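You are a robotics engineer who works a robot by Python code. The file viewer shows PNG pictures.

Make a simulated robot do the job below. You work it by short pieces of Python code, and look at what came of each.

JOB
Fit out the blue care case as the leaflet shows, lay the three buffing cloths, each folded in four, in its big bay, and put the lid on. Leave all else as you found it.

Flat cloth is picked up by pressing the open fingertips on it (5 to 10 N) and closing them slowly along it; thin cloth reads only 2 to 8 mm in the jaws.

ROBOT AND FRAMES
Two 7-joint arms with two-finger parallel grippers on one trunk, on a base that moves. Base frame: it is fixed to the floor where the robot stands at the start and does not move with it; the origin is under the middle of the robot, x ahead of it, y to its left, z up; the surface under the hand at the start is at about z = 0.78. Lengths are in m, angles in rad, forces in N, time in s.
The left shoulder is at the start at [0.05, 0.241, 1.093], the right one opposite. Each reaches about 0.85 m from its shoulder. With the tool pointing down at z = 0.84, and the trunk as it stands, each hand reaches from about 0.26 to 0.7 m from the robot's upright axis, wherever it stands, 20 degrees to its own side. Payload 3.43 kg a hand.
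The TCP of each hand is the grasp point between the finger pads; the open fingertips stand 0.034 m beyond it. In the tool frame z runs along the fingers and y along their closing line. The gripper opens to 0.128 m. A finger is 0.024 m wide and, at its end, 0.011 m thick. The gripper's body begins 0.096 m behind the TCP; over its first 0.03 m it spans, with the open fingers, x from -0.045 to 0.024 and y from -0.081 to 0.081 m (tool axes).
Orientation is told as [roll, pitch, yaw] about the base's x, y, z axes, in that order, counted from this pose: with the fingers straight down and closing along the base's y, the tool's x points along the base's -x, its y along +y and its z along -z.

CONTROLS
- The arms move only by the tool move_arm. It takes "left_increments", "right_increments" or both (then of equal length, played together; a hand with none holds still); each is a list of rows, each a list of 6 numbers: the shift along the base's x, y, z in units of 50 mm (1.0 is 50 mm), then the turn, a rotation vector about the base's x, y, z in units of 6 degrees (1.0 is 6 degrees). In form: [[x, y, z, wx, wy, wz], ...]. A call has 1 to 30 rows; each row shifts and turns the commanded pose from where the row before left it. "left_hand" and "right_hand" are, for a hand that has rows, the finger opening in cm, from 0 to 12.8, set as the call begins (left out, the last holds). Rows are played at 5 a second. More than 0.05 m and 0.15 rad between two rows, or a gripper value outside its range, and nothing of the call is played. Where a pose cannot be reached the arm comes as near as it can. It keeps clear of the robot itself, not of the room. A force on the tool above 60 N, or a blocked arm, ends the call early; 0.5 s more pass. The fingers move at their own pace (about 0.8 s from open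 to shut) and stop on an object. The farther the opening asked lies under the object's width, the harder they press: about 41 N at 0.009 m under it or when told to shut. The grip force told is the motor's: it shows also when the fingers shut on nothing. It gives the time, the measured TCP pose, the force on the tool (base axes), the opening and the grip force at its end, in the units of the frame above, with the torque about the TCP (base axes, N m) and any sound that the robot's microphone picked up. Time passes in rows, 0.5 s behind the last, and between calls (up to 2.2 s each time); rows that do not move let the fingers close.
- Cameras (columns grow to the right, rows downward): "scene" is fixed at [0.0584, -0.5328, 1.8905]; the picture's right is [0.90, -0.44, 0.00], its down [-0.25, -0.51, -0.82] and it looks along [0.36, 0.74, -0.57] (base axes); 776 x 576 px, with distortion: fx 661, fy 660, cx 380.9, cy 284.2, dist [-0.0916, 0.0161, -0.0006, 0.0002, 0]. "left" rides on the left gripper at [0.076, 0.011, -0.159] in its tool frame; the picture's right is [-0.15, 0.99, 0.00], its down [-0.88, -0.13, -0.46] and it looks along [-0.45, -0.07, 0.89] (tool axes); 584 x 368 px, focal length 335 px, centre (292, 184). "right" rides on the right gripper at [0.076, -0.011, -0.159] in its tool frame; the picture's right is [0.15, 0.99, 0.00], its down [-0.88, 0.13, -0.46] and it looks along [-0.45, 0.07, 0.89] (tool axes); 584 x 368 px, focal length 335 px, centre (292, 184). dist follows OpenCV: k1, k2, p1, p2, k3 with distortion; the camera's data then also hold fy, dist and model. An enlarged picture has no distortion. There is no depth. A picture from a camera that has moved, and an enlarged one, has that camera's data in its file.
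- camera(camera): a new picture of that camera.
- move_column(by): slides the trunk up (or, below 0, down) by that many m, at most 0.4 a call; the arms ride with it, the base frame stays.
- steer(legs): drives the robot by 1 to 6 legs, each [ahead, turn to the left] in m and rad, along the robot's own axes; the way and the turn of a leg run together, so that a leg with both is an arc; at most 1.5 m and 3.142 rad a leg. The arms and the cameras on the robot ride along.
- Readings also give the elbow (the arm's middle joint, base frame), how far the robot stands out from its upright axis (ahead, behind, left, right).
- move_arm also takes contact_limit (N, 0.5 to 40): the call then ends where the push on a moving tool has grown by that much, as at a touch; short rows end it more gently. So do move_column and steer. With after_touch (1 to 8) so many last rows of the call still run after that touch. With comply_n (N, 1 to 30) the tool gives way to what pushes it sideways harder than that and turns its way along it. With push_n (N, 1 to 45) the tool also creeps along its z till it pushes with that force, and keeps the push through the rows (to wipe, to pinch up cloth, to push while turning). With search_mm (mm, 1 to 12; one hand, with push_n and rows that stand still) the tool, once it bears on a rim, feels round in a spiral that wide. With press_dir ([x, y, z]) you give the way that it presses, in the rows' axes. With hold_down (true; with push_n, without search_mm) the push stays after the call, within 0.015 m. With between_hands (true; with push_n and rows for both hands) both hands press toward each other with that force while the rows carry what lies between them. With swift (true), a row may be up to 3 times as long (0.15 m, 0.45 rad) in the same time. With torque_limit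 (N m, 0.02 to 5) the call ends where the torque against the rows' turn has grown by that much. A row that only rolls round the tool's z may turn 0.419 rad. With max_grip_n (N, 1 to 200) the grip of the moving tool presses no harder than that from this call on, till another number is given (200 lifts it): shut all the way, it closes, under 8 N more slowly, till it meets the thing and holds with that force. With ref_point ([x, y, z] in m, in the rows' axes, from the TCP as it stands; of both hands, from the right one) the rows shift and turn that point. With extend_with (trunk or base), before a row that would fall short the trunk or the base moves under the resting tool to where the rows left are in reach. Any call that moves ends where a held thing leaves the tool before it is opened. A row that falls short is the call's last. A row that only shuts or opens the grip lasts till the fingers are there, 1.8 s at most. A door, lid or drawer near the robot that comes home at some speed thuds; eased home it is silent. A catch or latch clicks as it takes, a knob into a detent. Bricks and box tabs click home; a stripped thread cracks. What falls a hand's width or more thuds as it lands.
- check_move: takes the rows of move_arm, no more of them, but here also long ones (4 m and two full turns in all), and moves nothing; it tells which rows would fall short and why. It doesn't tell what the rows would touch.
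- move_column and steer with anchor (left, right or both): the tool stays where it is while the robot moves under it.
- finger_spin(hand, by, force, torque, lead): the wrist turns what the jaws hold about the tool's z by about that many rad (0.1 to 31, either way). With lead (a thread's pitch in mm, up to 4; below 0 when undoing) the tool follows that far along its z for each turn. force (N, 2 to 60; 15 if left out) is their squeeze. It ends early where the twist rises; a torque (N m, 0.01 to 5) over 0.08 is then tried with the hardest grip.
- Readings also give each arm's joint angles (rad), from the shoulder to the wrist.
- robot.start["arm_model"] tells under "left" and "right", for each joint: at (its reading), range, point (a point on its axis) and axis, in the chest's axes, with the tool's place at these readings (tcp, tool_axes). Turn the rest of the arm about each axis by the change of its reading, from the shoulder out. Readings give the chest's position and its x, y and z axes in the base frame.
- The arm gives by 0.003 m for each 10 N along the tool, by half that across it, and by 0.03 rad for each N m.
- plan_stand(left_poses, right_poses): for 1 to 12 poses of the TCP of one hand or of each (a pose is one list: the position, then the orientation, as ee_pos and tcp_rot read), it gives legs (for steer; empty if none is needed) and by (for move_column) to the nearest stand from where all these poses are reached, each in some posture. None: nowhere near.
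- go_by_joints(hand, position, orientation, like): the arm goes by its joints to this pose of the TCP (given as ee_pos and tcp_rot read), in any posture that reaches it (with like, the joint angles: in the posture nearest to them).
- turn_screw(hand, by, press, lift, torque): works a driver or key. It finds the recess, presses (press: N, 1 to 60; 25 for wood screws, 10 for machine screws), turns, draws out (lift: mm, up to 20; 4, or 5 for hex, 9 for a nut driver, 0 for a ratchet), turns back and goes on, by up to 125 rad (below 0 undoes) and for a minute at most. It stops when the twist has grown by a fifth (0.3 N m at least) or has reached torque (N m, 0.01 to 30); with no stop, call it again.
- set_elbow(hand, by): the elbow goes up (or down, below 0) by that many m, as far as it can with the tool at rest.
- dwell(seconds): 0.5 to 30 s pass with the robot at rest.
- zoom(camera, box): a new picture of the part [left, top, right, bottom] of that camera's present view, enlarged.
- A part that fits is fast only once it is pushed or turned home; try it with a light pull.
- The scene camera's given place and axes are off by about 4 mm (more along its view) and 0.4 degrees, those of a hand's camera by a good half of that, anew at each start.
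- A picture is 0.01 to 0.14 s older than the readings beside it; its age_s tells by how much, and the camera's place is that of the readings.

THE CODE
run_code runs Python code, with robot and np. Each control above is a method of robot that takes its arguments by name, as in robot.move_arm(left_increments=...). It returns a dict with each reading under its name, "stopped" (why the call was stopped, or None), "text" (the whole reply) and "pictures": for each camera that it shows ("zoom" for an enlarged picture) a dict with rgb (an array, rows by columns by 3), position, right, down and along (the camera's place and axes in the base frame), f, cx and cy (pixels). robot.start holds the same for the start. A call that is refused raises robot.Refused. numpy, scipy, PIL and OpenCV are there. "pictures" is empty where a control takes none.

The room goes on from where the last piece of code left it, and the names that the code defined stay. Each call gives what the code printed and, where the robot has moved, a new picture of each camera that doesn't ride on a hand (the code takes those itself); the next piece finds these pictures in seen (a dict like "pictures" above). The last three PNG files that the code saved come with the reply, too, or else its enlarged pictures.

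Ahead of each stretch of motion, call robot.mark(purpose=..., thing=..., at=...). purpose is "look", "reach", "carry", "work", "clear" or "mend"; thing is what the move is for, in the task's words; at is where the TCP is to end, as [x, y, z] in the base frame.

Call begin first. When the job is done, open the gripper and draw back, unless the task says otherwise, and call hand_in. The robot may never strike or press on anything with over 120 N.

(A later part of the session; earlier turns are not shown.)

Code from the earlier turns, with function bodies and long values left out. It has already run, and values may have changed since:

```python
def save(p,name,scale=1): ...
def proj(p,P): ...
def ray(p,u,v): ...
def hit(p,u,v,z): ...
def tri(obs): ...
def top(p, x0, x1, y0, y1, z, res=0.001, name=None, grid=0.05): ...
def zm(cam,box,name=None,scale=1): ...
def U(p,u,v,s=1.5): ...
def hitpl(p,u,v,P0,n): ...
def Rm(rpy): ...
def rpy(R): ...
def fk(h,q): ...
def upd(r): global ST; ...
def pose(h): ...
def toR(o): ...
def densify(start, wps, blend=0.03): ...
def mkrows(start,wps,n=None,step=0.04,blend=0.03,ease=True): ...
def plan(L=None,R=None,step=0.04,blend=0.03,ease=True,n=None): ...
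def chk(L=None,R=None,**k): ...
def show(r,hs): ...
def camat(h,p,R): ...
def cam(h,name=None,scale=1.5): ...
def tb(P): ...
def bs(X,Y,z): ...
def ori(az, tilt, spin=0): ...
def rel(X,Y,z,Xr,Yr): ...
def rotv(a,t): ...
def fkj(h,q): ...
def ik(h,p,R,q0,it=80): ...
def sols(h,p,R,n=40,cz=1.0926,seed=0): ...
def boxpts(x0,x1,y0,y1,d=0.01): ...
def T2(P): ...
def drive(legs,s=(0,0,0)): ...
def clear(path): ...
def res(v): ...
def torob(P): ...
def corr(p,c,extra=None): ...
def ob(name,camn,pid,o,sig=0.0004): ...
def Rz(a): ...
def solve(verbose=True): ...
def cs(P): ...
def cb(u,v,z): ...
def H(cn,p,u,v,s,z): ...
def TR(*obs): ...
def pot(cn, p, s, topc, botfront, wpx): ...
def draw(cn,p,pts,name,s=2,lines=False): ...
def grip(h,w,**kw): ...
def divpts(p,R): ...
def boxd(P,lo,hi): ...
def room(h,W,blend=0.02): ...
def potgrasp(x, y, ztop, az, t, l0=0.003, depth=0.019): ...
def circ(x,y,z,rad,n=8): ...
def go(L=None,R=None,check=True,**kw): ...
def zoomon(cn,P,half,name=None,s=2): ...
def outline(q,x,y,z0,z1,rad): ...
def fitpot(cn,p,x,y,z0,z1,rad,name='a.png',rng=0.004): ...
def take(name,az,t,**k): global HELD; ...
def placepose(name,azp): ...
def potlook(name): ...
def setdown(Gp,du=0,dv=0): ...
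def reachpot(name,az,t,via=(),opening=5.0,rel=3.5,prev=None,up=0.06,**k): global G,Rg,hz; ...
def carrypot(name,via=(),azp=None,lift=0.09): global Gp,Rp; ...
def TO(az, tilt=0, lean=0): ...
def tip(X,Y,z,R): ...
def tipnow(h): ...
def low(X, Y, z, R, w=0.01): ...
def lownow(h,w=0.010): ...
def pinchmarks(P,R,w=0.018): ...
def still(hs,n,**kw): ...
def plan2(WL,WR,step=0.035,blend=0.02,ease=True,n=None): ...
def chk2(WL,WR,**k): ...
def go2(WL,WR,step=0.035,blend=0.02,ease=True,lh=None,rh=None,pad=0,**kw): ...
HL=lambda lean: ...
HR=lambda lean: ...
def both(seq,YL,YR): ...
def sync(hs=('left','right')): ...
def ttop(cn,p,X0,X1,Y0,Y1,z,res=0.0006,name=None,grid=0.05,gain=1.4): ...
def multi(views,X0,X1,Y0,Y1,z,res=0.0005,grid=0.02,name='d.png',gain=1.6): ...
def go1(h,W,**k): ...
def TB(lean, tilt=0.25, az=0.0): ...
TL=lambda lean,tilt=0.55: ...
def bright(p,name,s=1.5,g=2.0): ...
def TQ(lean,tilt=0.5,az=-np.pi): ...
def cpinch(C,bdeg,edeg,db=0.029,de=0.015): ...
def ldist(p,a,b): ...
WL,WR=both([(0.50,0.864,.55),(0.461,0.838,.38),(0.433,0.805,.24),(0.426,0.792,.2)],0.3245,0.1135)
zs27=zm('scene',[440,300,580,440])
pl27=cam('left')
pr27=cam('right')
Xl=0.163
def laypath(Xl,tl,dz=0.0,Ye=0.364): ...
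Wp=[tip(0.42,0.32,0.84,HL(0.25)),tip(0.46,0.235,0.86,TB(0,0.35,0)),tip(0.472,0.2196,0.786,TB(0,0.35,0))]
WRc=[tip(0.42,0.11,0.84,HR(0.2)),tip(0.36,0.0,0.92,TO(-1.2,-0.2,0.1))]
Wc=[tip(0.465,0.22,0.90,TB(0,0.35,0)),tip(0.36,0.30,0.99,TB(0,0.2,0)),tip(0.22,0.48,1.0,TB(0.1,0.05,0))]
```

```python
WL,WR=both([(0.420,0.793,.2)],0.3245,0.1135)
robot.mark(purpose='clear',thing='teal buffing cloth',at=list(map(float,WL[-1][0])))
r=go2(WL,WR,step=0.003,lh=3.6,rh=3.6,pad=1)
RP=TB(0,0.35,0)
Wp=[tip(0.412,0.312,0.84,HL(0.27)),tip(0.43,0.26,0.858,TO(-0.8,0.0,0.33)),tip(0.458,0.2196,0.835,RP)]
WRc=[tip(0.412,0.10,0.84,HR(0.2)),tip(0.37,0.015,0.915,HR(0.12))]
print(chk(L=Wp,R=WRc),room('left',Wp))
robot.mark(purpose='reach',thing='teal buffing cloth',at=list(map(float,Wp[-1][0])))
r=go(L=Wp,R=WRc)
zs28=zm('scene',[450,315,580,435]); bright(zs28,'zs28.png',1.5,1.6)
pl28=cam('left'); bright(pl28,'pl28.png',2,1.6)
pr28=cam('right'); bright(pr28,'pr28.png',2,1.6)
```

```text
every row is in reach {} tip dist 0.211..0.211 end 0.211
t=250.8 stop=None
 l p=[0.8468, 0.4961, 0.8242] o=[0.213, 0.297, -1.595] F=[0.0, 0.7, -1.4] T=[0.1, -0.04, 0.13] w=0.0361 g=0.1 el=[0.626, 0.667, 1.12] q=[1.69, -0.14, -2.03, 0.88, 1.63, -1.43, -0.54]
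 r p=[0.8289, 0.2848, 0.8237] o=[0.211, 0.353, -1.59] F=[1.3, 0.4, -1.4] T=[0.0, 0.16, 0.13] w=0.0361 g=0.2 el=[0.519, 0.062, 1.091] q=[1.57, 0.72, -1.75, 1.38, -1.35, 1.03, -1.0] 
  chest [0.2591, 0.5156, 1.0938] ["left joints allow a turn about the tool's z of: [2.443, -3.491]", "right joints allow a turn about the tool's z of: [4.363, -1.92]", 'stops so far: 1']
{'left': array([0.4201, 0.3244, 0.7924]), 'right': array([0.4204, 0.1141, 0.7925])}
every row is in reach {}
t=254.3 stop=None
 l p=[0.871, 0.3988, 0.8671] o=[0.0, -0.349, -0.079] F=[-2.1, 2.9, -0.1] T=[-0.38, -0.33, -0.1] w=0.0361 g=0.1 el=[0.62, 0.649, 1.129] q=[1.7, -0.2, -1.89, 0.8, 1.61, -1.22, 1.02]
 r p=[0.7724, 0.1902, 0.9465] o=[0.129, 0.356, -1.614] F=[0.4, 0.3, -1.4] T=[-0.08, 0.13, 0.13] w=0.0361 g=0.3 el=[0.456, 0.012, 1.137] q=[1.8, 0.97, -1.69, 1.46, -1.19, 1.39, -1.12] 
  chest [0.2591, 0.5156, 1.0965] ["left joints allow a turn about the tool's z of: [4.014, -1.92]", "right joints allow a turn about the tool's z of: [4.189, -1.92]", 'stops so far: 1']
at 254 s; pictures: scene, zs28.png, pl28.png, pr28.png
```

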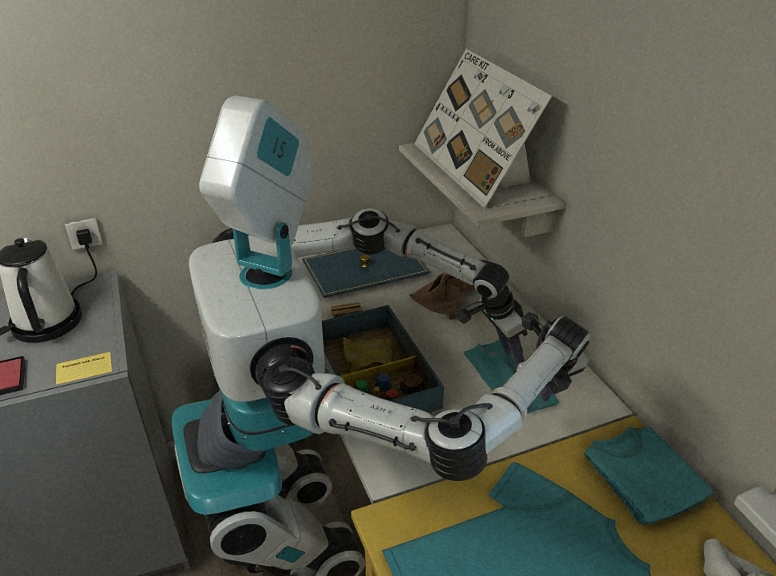

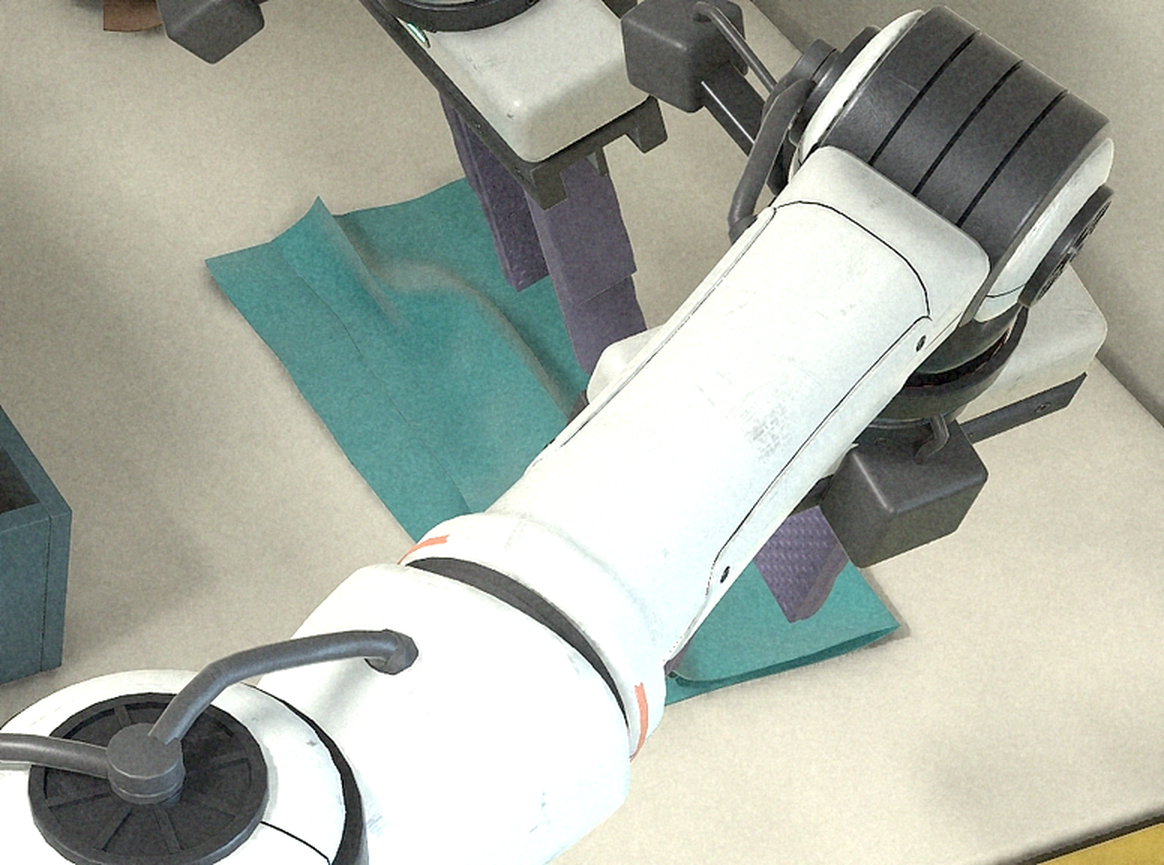

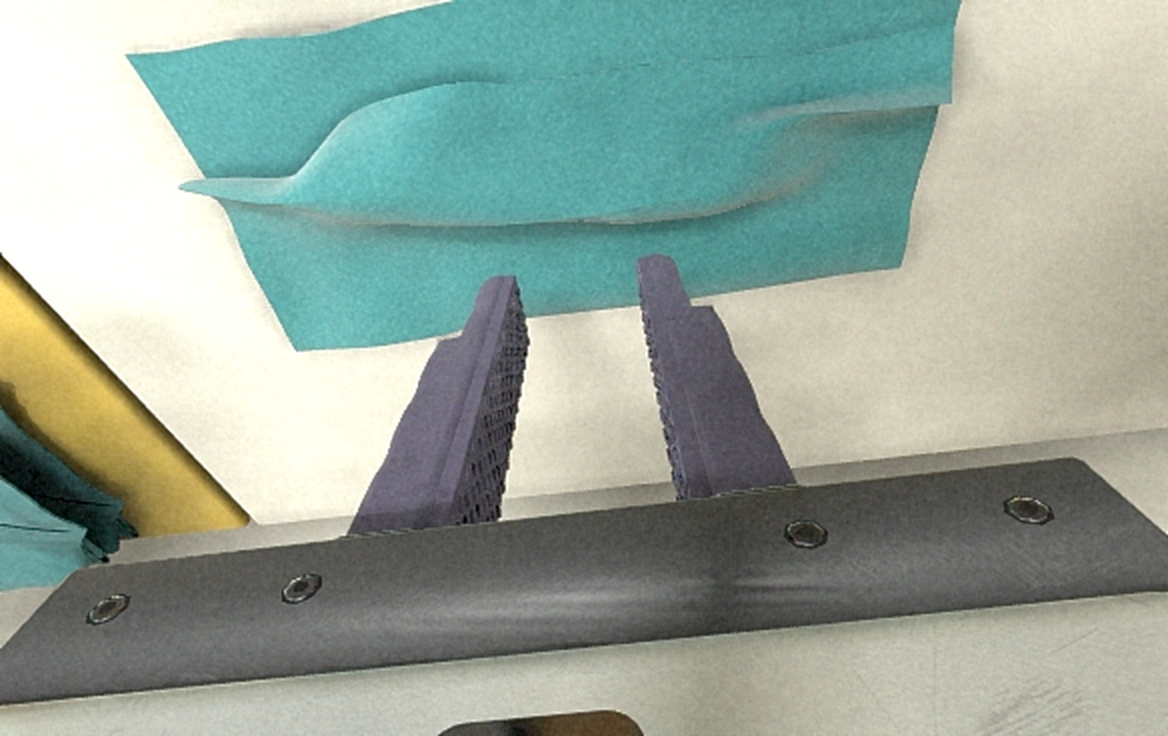

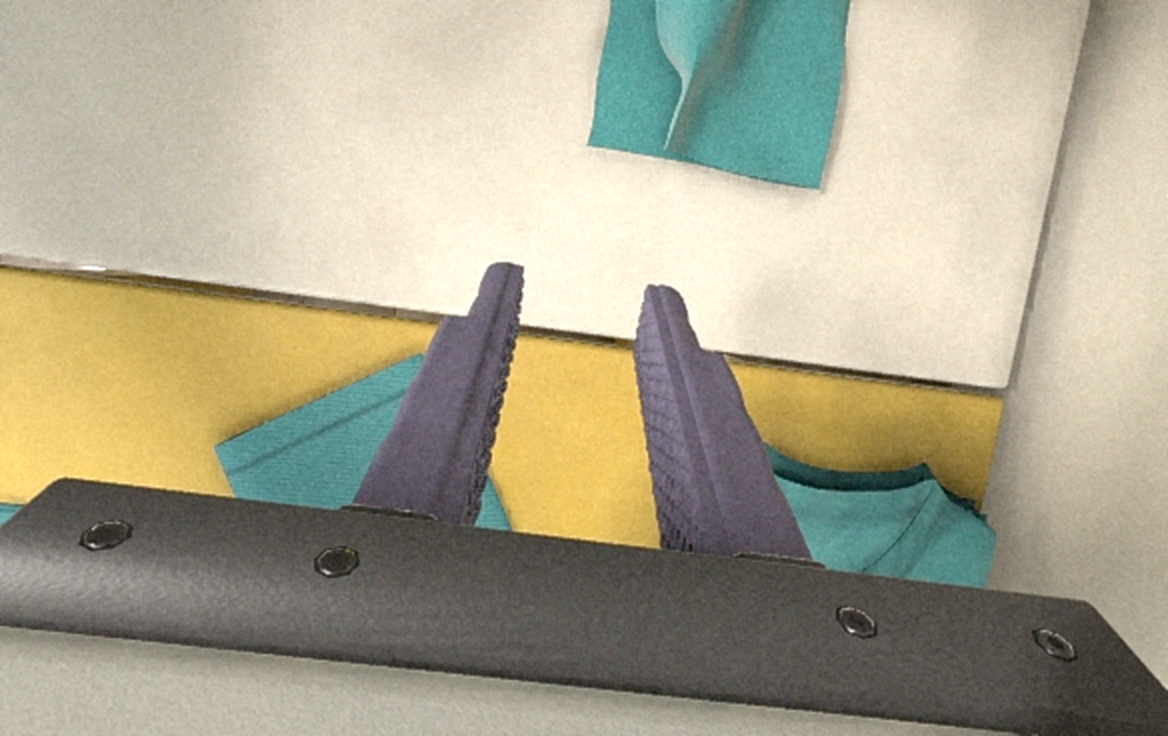

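```python
print('ridge',[np.round(tb(H('left',pl28,580,222,2,z)),4) for z in (0.785,0.79,0.797)])
C=dict(nearR=(127,55,0.781),creaseR=(297,351,0.786),creaseL=(901,267,0.786),creaseM=(580,312,0.786),nearL=(960,3,0.781))
for k,(u,v,z) in C.items(): print(k,np.round(tb(H('left',pl28,u,v,2,z)),4))
print(tb(TR(('left',pl28,297,351,2),('right',pr28,820,188,2))[0]))
```

```text
ridge [array([0.463 , 0.2204, 0.785 ]), array([0.4595, 0.2206, 0.79  ]), array([0.4547, 0.221 , 0.797 ])]
nearR [0.3855 0.0939 0.781 ]
creaseR [0.5083 0.0921 0.786 ]
creaseL [0.504  0.3452 0.786 ]
creaseM [0.5064 0.2147 0.786 ]
nearL [0.4063 0.3432 0.781 ]
[0.5091 0.0925 0.7865]
at 254 s; pictures: none, as the robot has not moved
```

```python
RP=TB(0,0.37,0)
W=[low(0.471,0.2187,0.785,RP)]
print(chk(L=W))
robot.mark(purpose='reach',thing='teal buffing cloth',at=list(map(float,W[-1][0])))
r=go(L=W,step=0.02)
robot.mark(purpose='work',thing='teal buffing cloth',at=list(map(float,W[-1][0])))
r=still(['left'],4,push_n=7,press_dir=[0,0,-1])
r=still(['left'],7,push_n=7,press_dir=[0,0,-1],left_hand=0,max_grip_n=7.5)
pl29=cam('left'); bright(pl29,'pl29.png',2,1.6)
pr29=cam('right'); bright(pr29,'pr29.png',2,1.6)
```

```text
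every row is in reach
t=255.5 stop=None
 l p=[0.8922, 0.3965, 0.8199] o=[0.002, -0.363, -0.082] F=[-1.9, 1.8, -0.7] T=[-0.28, -0.48, -0.03] w=0.0361 g=0.0 el=[0.612, 0.625, 1.089] q=[1.57, -0.28, -1.91, 0.58, 1.56, -1.15, 0.92] 
  chest [0.2591, 0.5156, 1.0966] ["left joints allow a turn about the tool's z of: [3.84, -2.094]", 'stops so far: 1']
t=256.5 stop=None
 l p=[0.8922, 0.3963, 0.8173] o=[0.0, -0.368, -0.082] F=[-3.6, 2.7, 7.5] T=[-0.24, -0.44, 0.02] w=0.0361 g=0.1 el=[0.611, 0.624, 1.087] q=[1.56, -0.28, -1.91, 0.57, 1.56, -1.15, 0.92] 
  chest [0.2582, 0.5158, 1.0967] ["left joints allow a turn about the tool's z of: [3.84, -2.094]", 'stops so far: 1']
{'left': array([0.4704, 0.2188, 0.782 ])}
t=261.1 stop=None
 l p=[0.8926, 0.3957, 0.8173] o=[0.002, -0.374, -0.087] F=[-0.8, 1.0, 7.1] T=[-0.17, -0.3, -0.01] w=0.002 g=19.7 el=[0.612, 0.626, 1.087] q=[1.56, -0.28, -1.9, 0.58, 1.54, -1.14, 0.92] 
  chest [0.2584, 0.5157, 1.0966] ["left joints allow a turn about the tool's z of: [3.84, -2.094]", 'stops so far: 1']
{'left': array([0.471 , 0.2183, 0.782 ])}
at 261 s; pictures: scene, pl29.png, pr29.png
```

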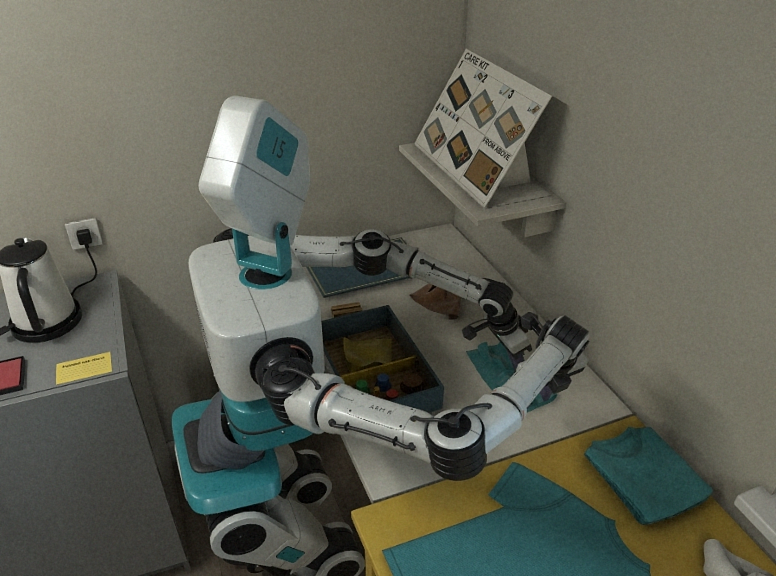

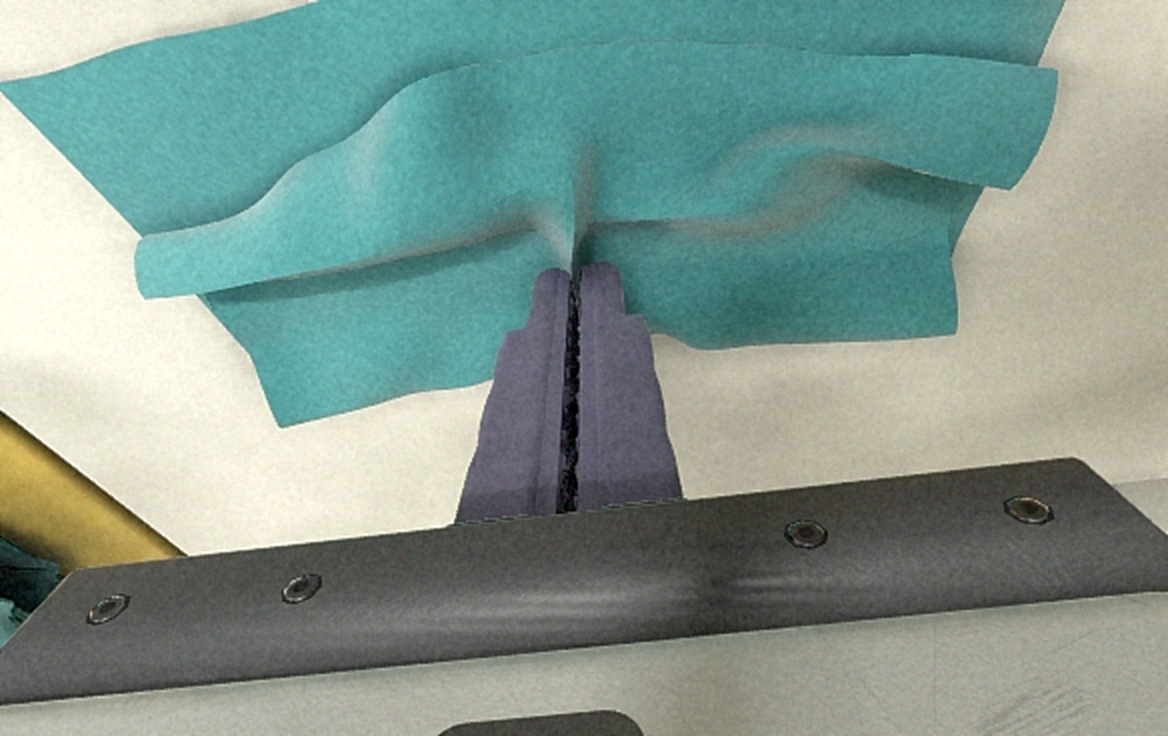

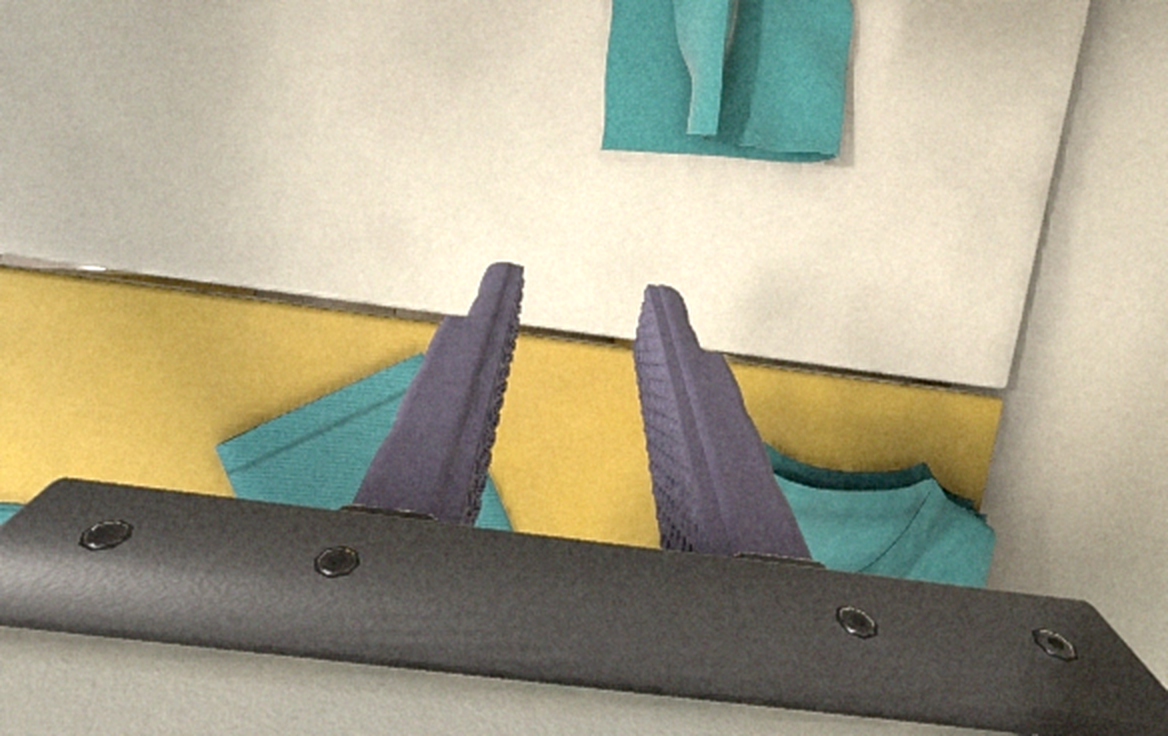

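```python
for (u,v) in [(603,150),(660,152),(720,156),(780,160),(825,162)]: print('r',np.round(tb(H('right',pr29,u,v,2,0.781)),4))
for (u,v) in [(0,82),(70,158),(140,235),(205,300),(250,355),(1063,2),(1042,62),(980,190),(952,255)]: print('l',np.round(tb(H('left',pl29,u,v,2,0.781)),4))
for (u,v) in [(280,427),(956,333)]: print('l crease',np.round(tb(H('left',pl29,u,v,2,0.788)),4))
zs29=zm('scene',[460,330,540,400]); bright(zs29,'zs29.png',1.5,1.6)
zl29=zm('left',[212,50,372,200]); bright(zl29,'zl29.png',2,1.5)
```

```text
r [0.3939 0.0933 0.781 ]
r [0.4231 0.0974 0.781 ]
r [0.455 0.101 0.781]
r [0.488  0.1047 0.781 ]
r [0.5134 0.1081 0.781 ]
l [0.3922 0.0952 0.781 ]
l [0.4123 0.0972 0.781 ]
l [0.437  0.0995 0.781 ]
l [0.4627 0.1036 0.781 ]
l [0.4883 0.1046 0.781 ]
l [0.4122 0.3393 0.781 ]
l [0.4261 0.3397 0.781 ]
l [0.4623 0.3358 0.781 ]
l [0.4859 0.3344 0.781 ]
l crease [0.5194 0.1016 0.788 ]
l crease [0.5152 0.3408 0.788 ]
at 261 s; pictures: zs29.png, zl29.png
```

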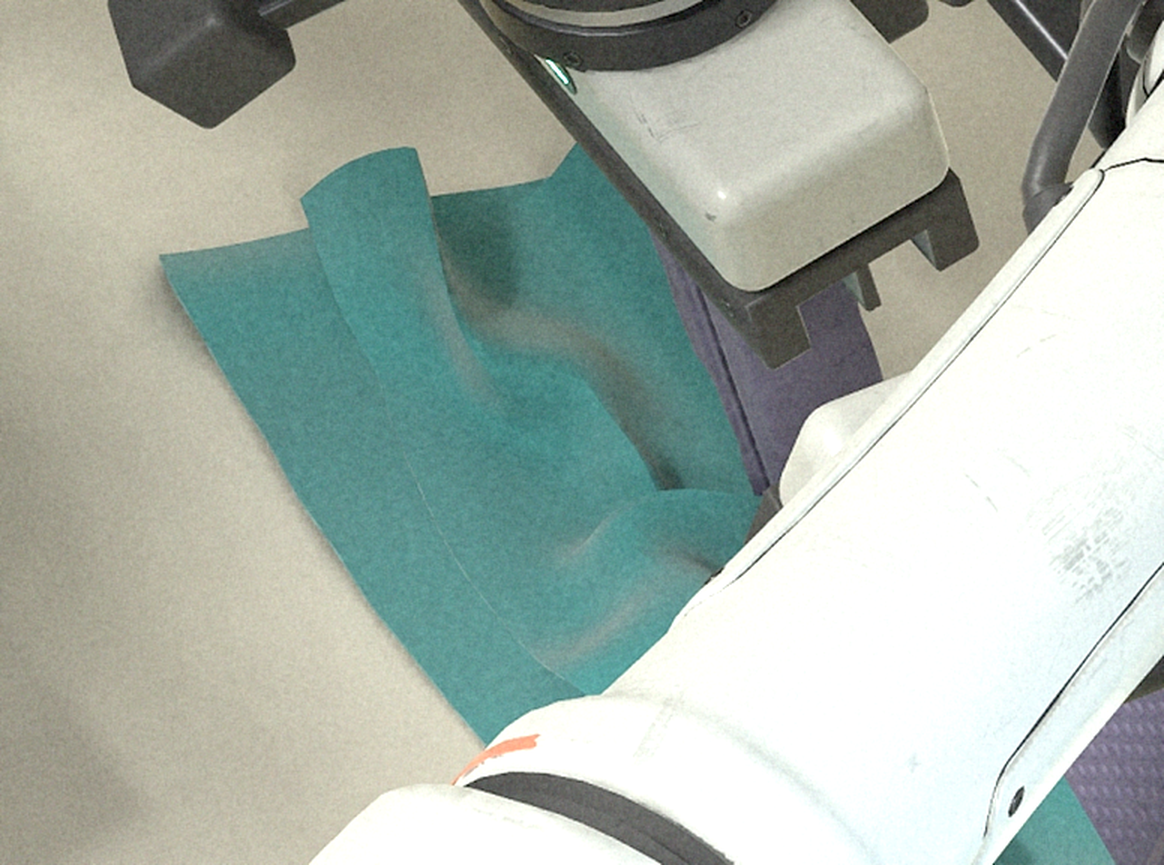

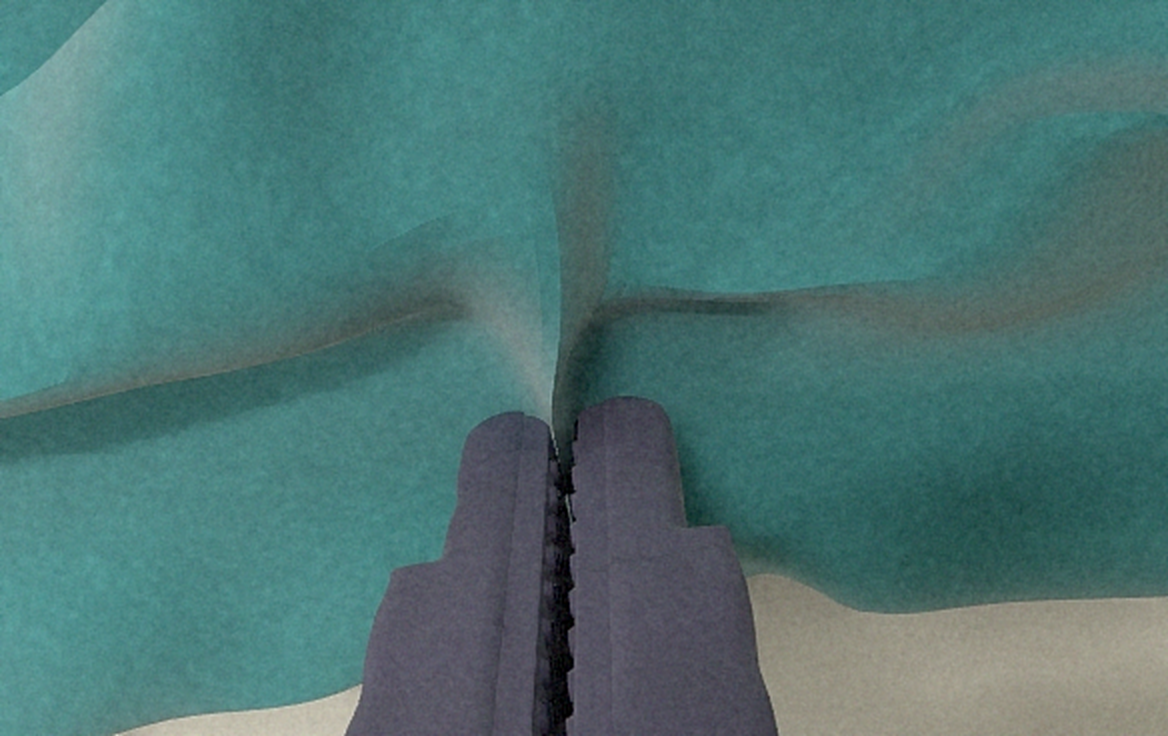

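```python
W=[low(0.464,0.2187,0.835,TB(0,0.35,0))]
robot.mark(purpose='work',thing='teal buffing cloth',at=list(map(float,W[-1][0])))
r=go(L=W,step=0.015,lh=0,max_grip_n=30)
sync(['left'])
zs30=zm('scene',[460,325,560,415]); bright(zs30,'zs30.png',1.5,1.6)
pl30=cam('left'); bright(pl30,'pl30.png',2,1.6)
pr30=cam('right'); bright(pr30,'pr30.png',2,1.6)
```

```text
t=262.6 stop=None
 l p=[0.8862, 0.398, 0.8664] o=[0.003, -0.346, -0.084] F=[-2.2, 1.6, -0.7] T=[-0.12, -0.44, -0.1] w=0.0017 g=24.4 el=[0.615, 0.634, 1.115] q=[1.65, -0.25, -1.84, 0.64, 1.57, -1.25, 0.92] 
  chest [0.2591, 0.5156, 1.0965] ["left joints allow a turn about the tool's z of: [3.84, -2.094]", 'stops so far: 1']
at 263 s; pictures: scene, zs30.png, pl30.png, pr30.png
```

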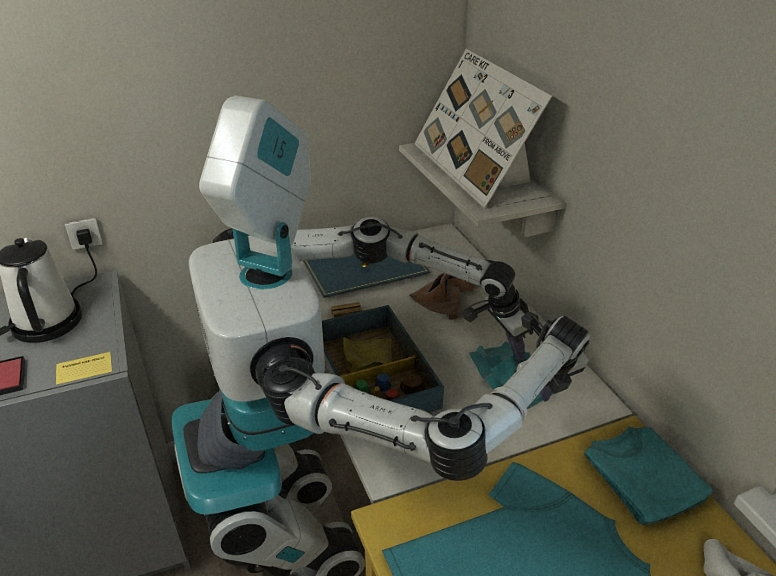

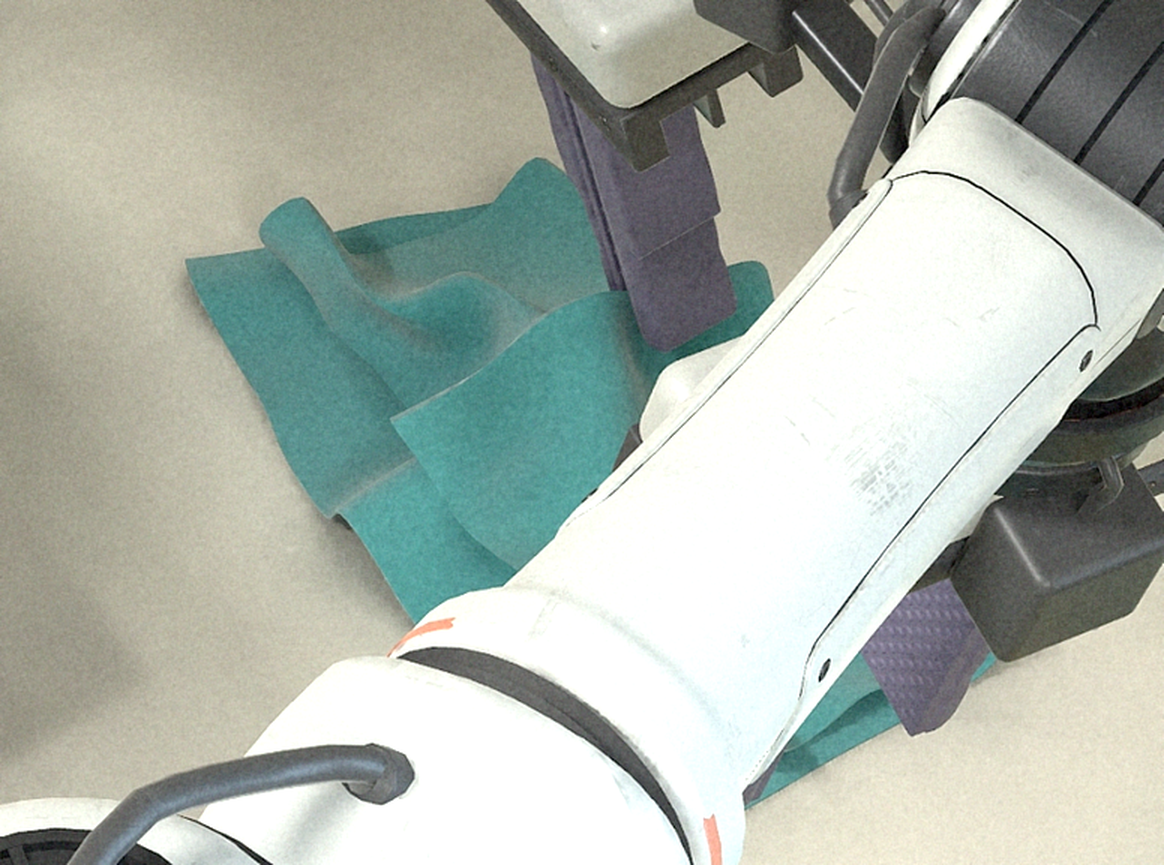

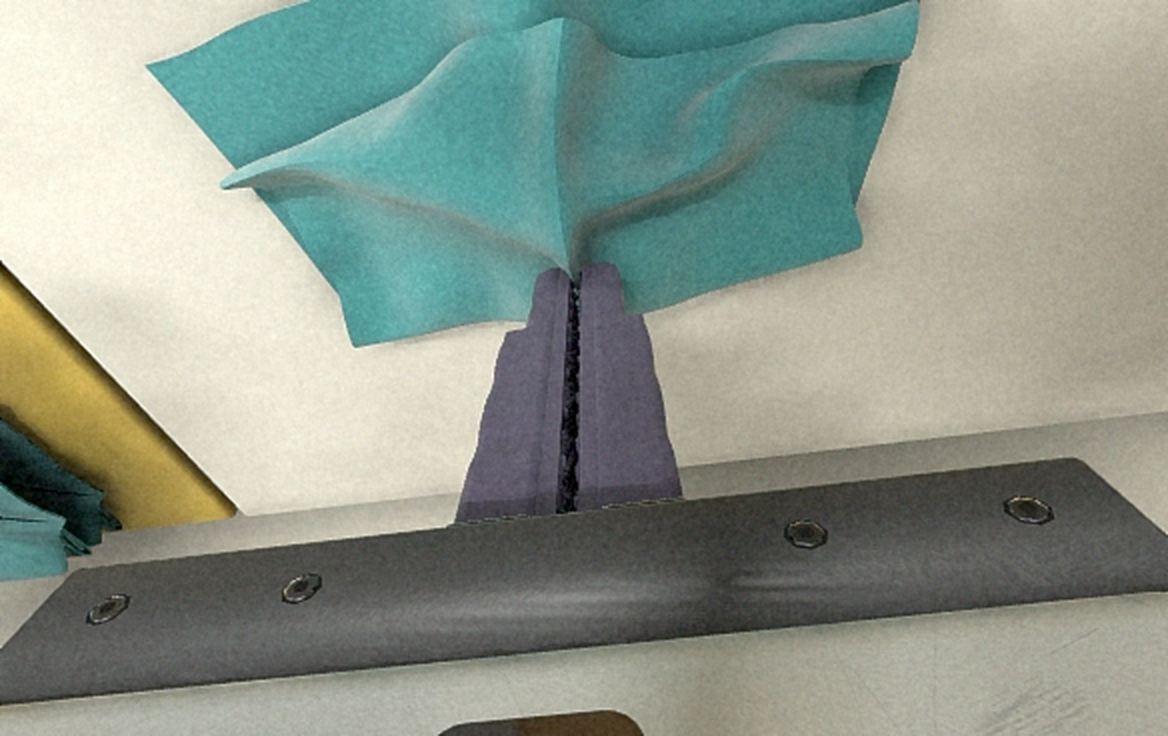

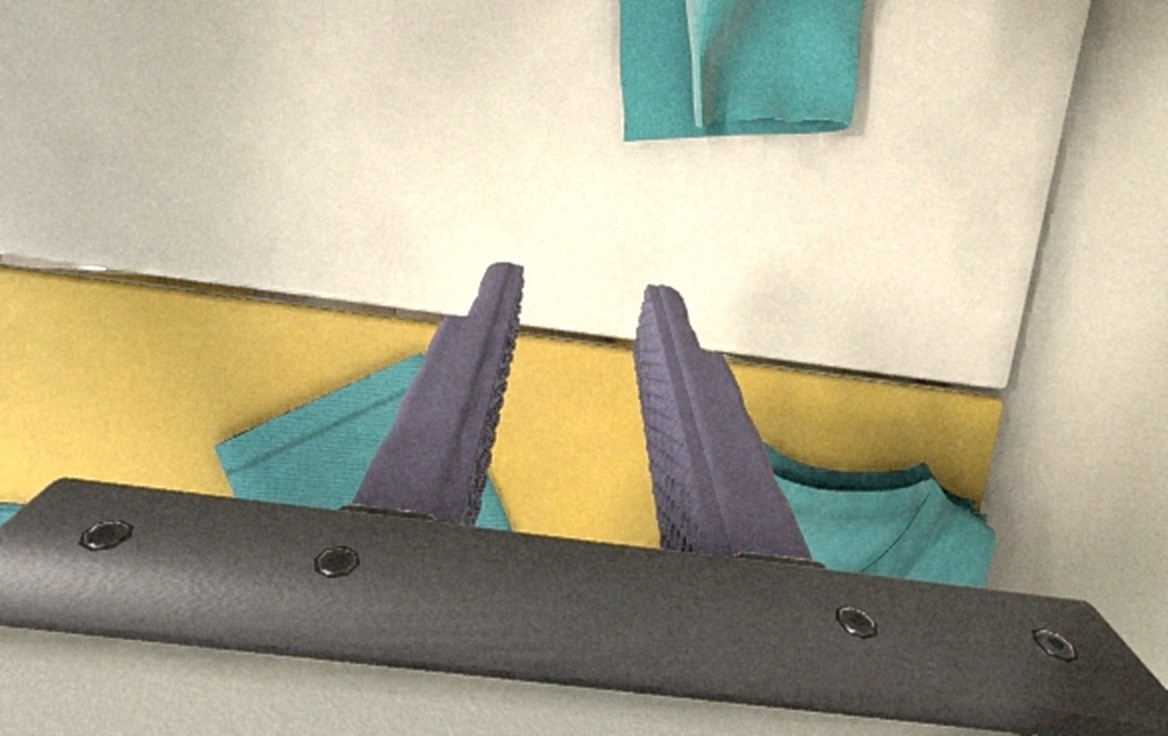

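```python
def HY(cn,p,u,v,s,Y):
    a=tb(H(cn,p,u,v,s,0.78)); b=tb(H(cn,p,u,v,s,0.88)); t=(Y-a[1])/(b[1]-a[1]); return a+t*(b-a)
for (u,v) in [(335,515),(375,485),(415,462),(392,418),(470,378),(550,315),(620,292),(755,262)]:
    print((u,v),np.round(HY('scene',zs30,u,v,1.5,0.2195),4))
print(tb(TR(('scene',zs30,392,418,1.5),('left',pl30,560,18,2))[0]))
zl30=zm('left',[200,0,380,113]); bright(zl30,'zl30.png',2,1.5)
zr30=zm('right',[300,0,440,88]); bright(zr30,'zr30.png',2,1.3)
```

```text
(335, 515) [0.3778 0.2195 0.7945]
(375, 485) [0.3886 0.2195 0.8011]
(415, 462) [0.3997 0.2195 0.8052]
(392, 418) [0.3912 0.2195 0.823 ]
(470, 378) [0.4129 0.2195 0.8293]
(550, 315) [0.4343 0.2195 0.8433]
(620, 292) [0.4545 0.2195 0.8445]
(755, 262) [0.4945 0.2195 0.8417]
[0.3957 0.2255 0.8166]
at 263 s; pictures: zl30.png, zr30.png
```

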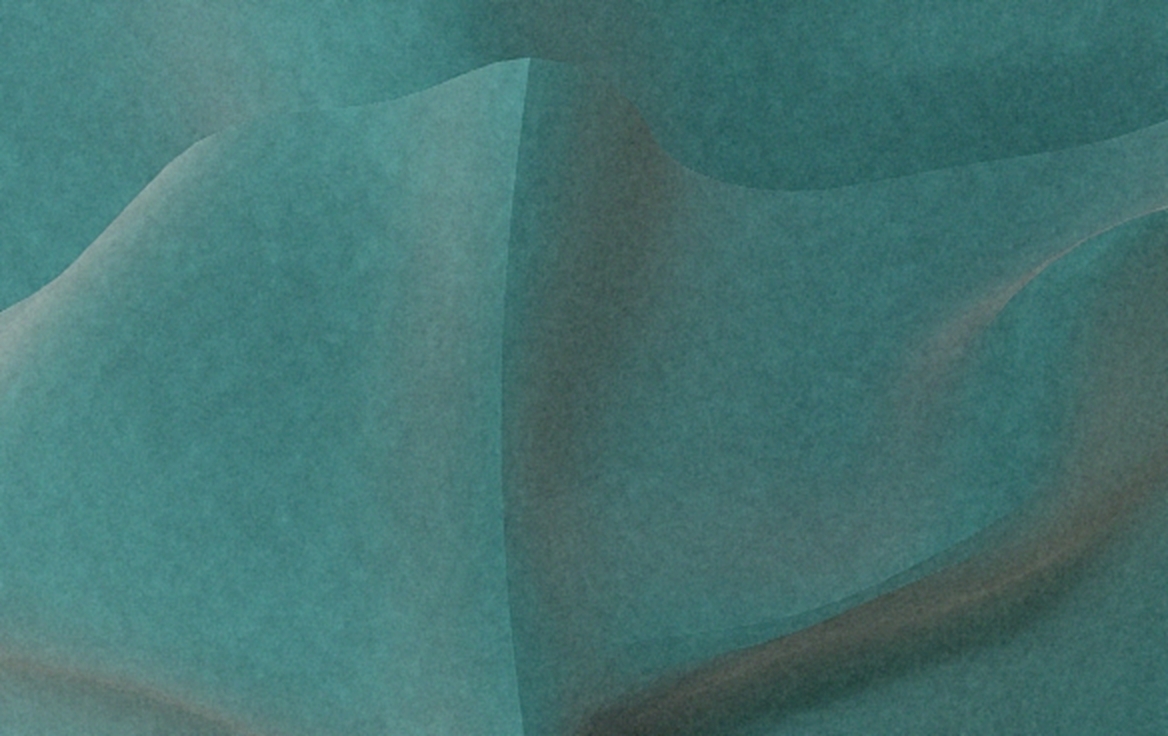

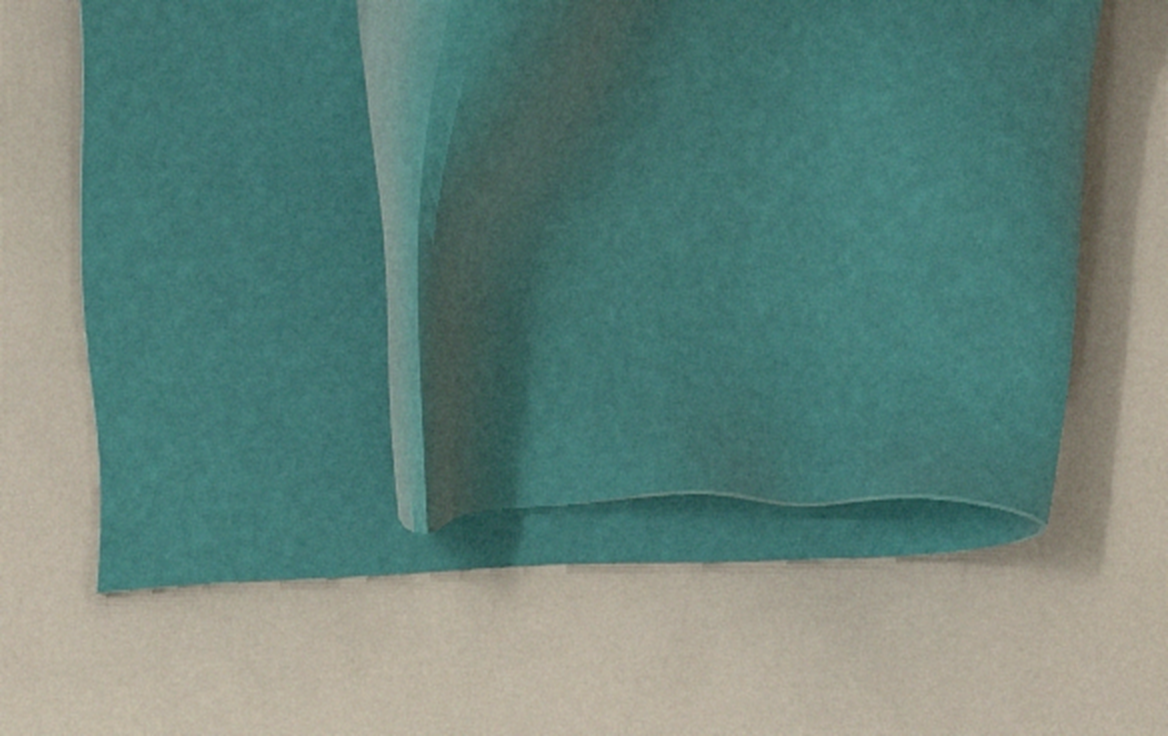

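```python
for (u,v) in [(160,255),(270,450),(370,600),(440,688),(485,745)]: print(np.round(tb(H('scene',zs29,u,v,1.5,0.7815)),4))
print()
for (u,v) in [(186,259),(260,400),(290,465),(380,565),(415,622)]: print(np.round(tb(H('scene',zs30,u,v,1.5,0.7815)),4))
for (u,v) in [(147,65),(230,27),(303,2)]: print('l',np.round(tb(H('left',pl30,u,v,2,0.7815)),4))
print(lownow('left'))
```

```text
[0.3924 0.3426 0.7815]
[0.3849 0.2801 0.7815]
[0.3824 0.2334 0.7815]
[0.383  0.2062 0.7815]
[0.3833 0.1889 0.7815]

[0.397  0.3347 0.7815]
[0.3886 0.2773 0.7815]
[0.3839 0.2523 0.7815]
[0.3873 0.2109 0.7815]
[0.3853 0.1895 0.7815]
l [0.4033 0.0996 0.7815]
l [0.3968 0.1291 0.7815]
l [0.3934 0.1526 0.7815]
[0.4635 0.22   0.831 ]
at 263 s; pictures: none, as the robot has not moved
```

```python
W=[low(0.455,0.222,0.872,TB(0,0.33,0))]
robot.mark(purpose='work',thing='teal buffing cloth',at=list(map(float,W[-1][0])))
r=go(L=W,step=0.015,lh=0)
zs31=zm('scene',[460,315,560,405]); bright(zs31,'zs31.png',1.5,1.6)
pl31=cam('left'); bright(pl31,'pl31.png',2,1.6)
pr31=cam('right'); bright(pr31,'pr31.png',2,1.6)
```

```text
t=263.8 stop=None
 l p=[0.8784, 0.4007, 0.9067] o=[0.002, -0.33, -0.084] F=[-1.5, 2.4, -0.7] T=[-0.35, -0.38, -0.14] w=0.0017 g=24.2 el=[0.617, 0.643, 1.137] q=[1.72, -0.22, -1.78, 0.7, 1.59, -1.32, 0.92] 
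  chest [0.2591, 0.5156, 1.0965] ["left joints allow a turn about the tool's z of: [3.84, -2.094]", 'stops so far: 1']
at 264 s; pictures: scene, zs31.png, pl31.png, pr31.png
```

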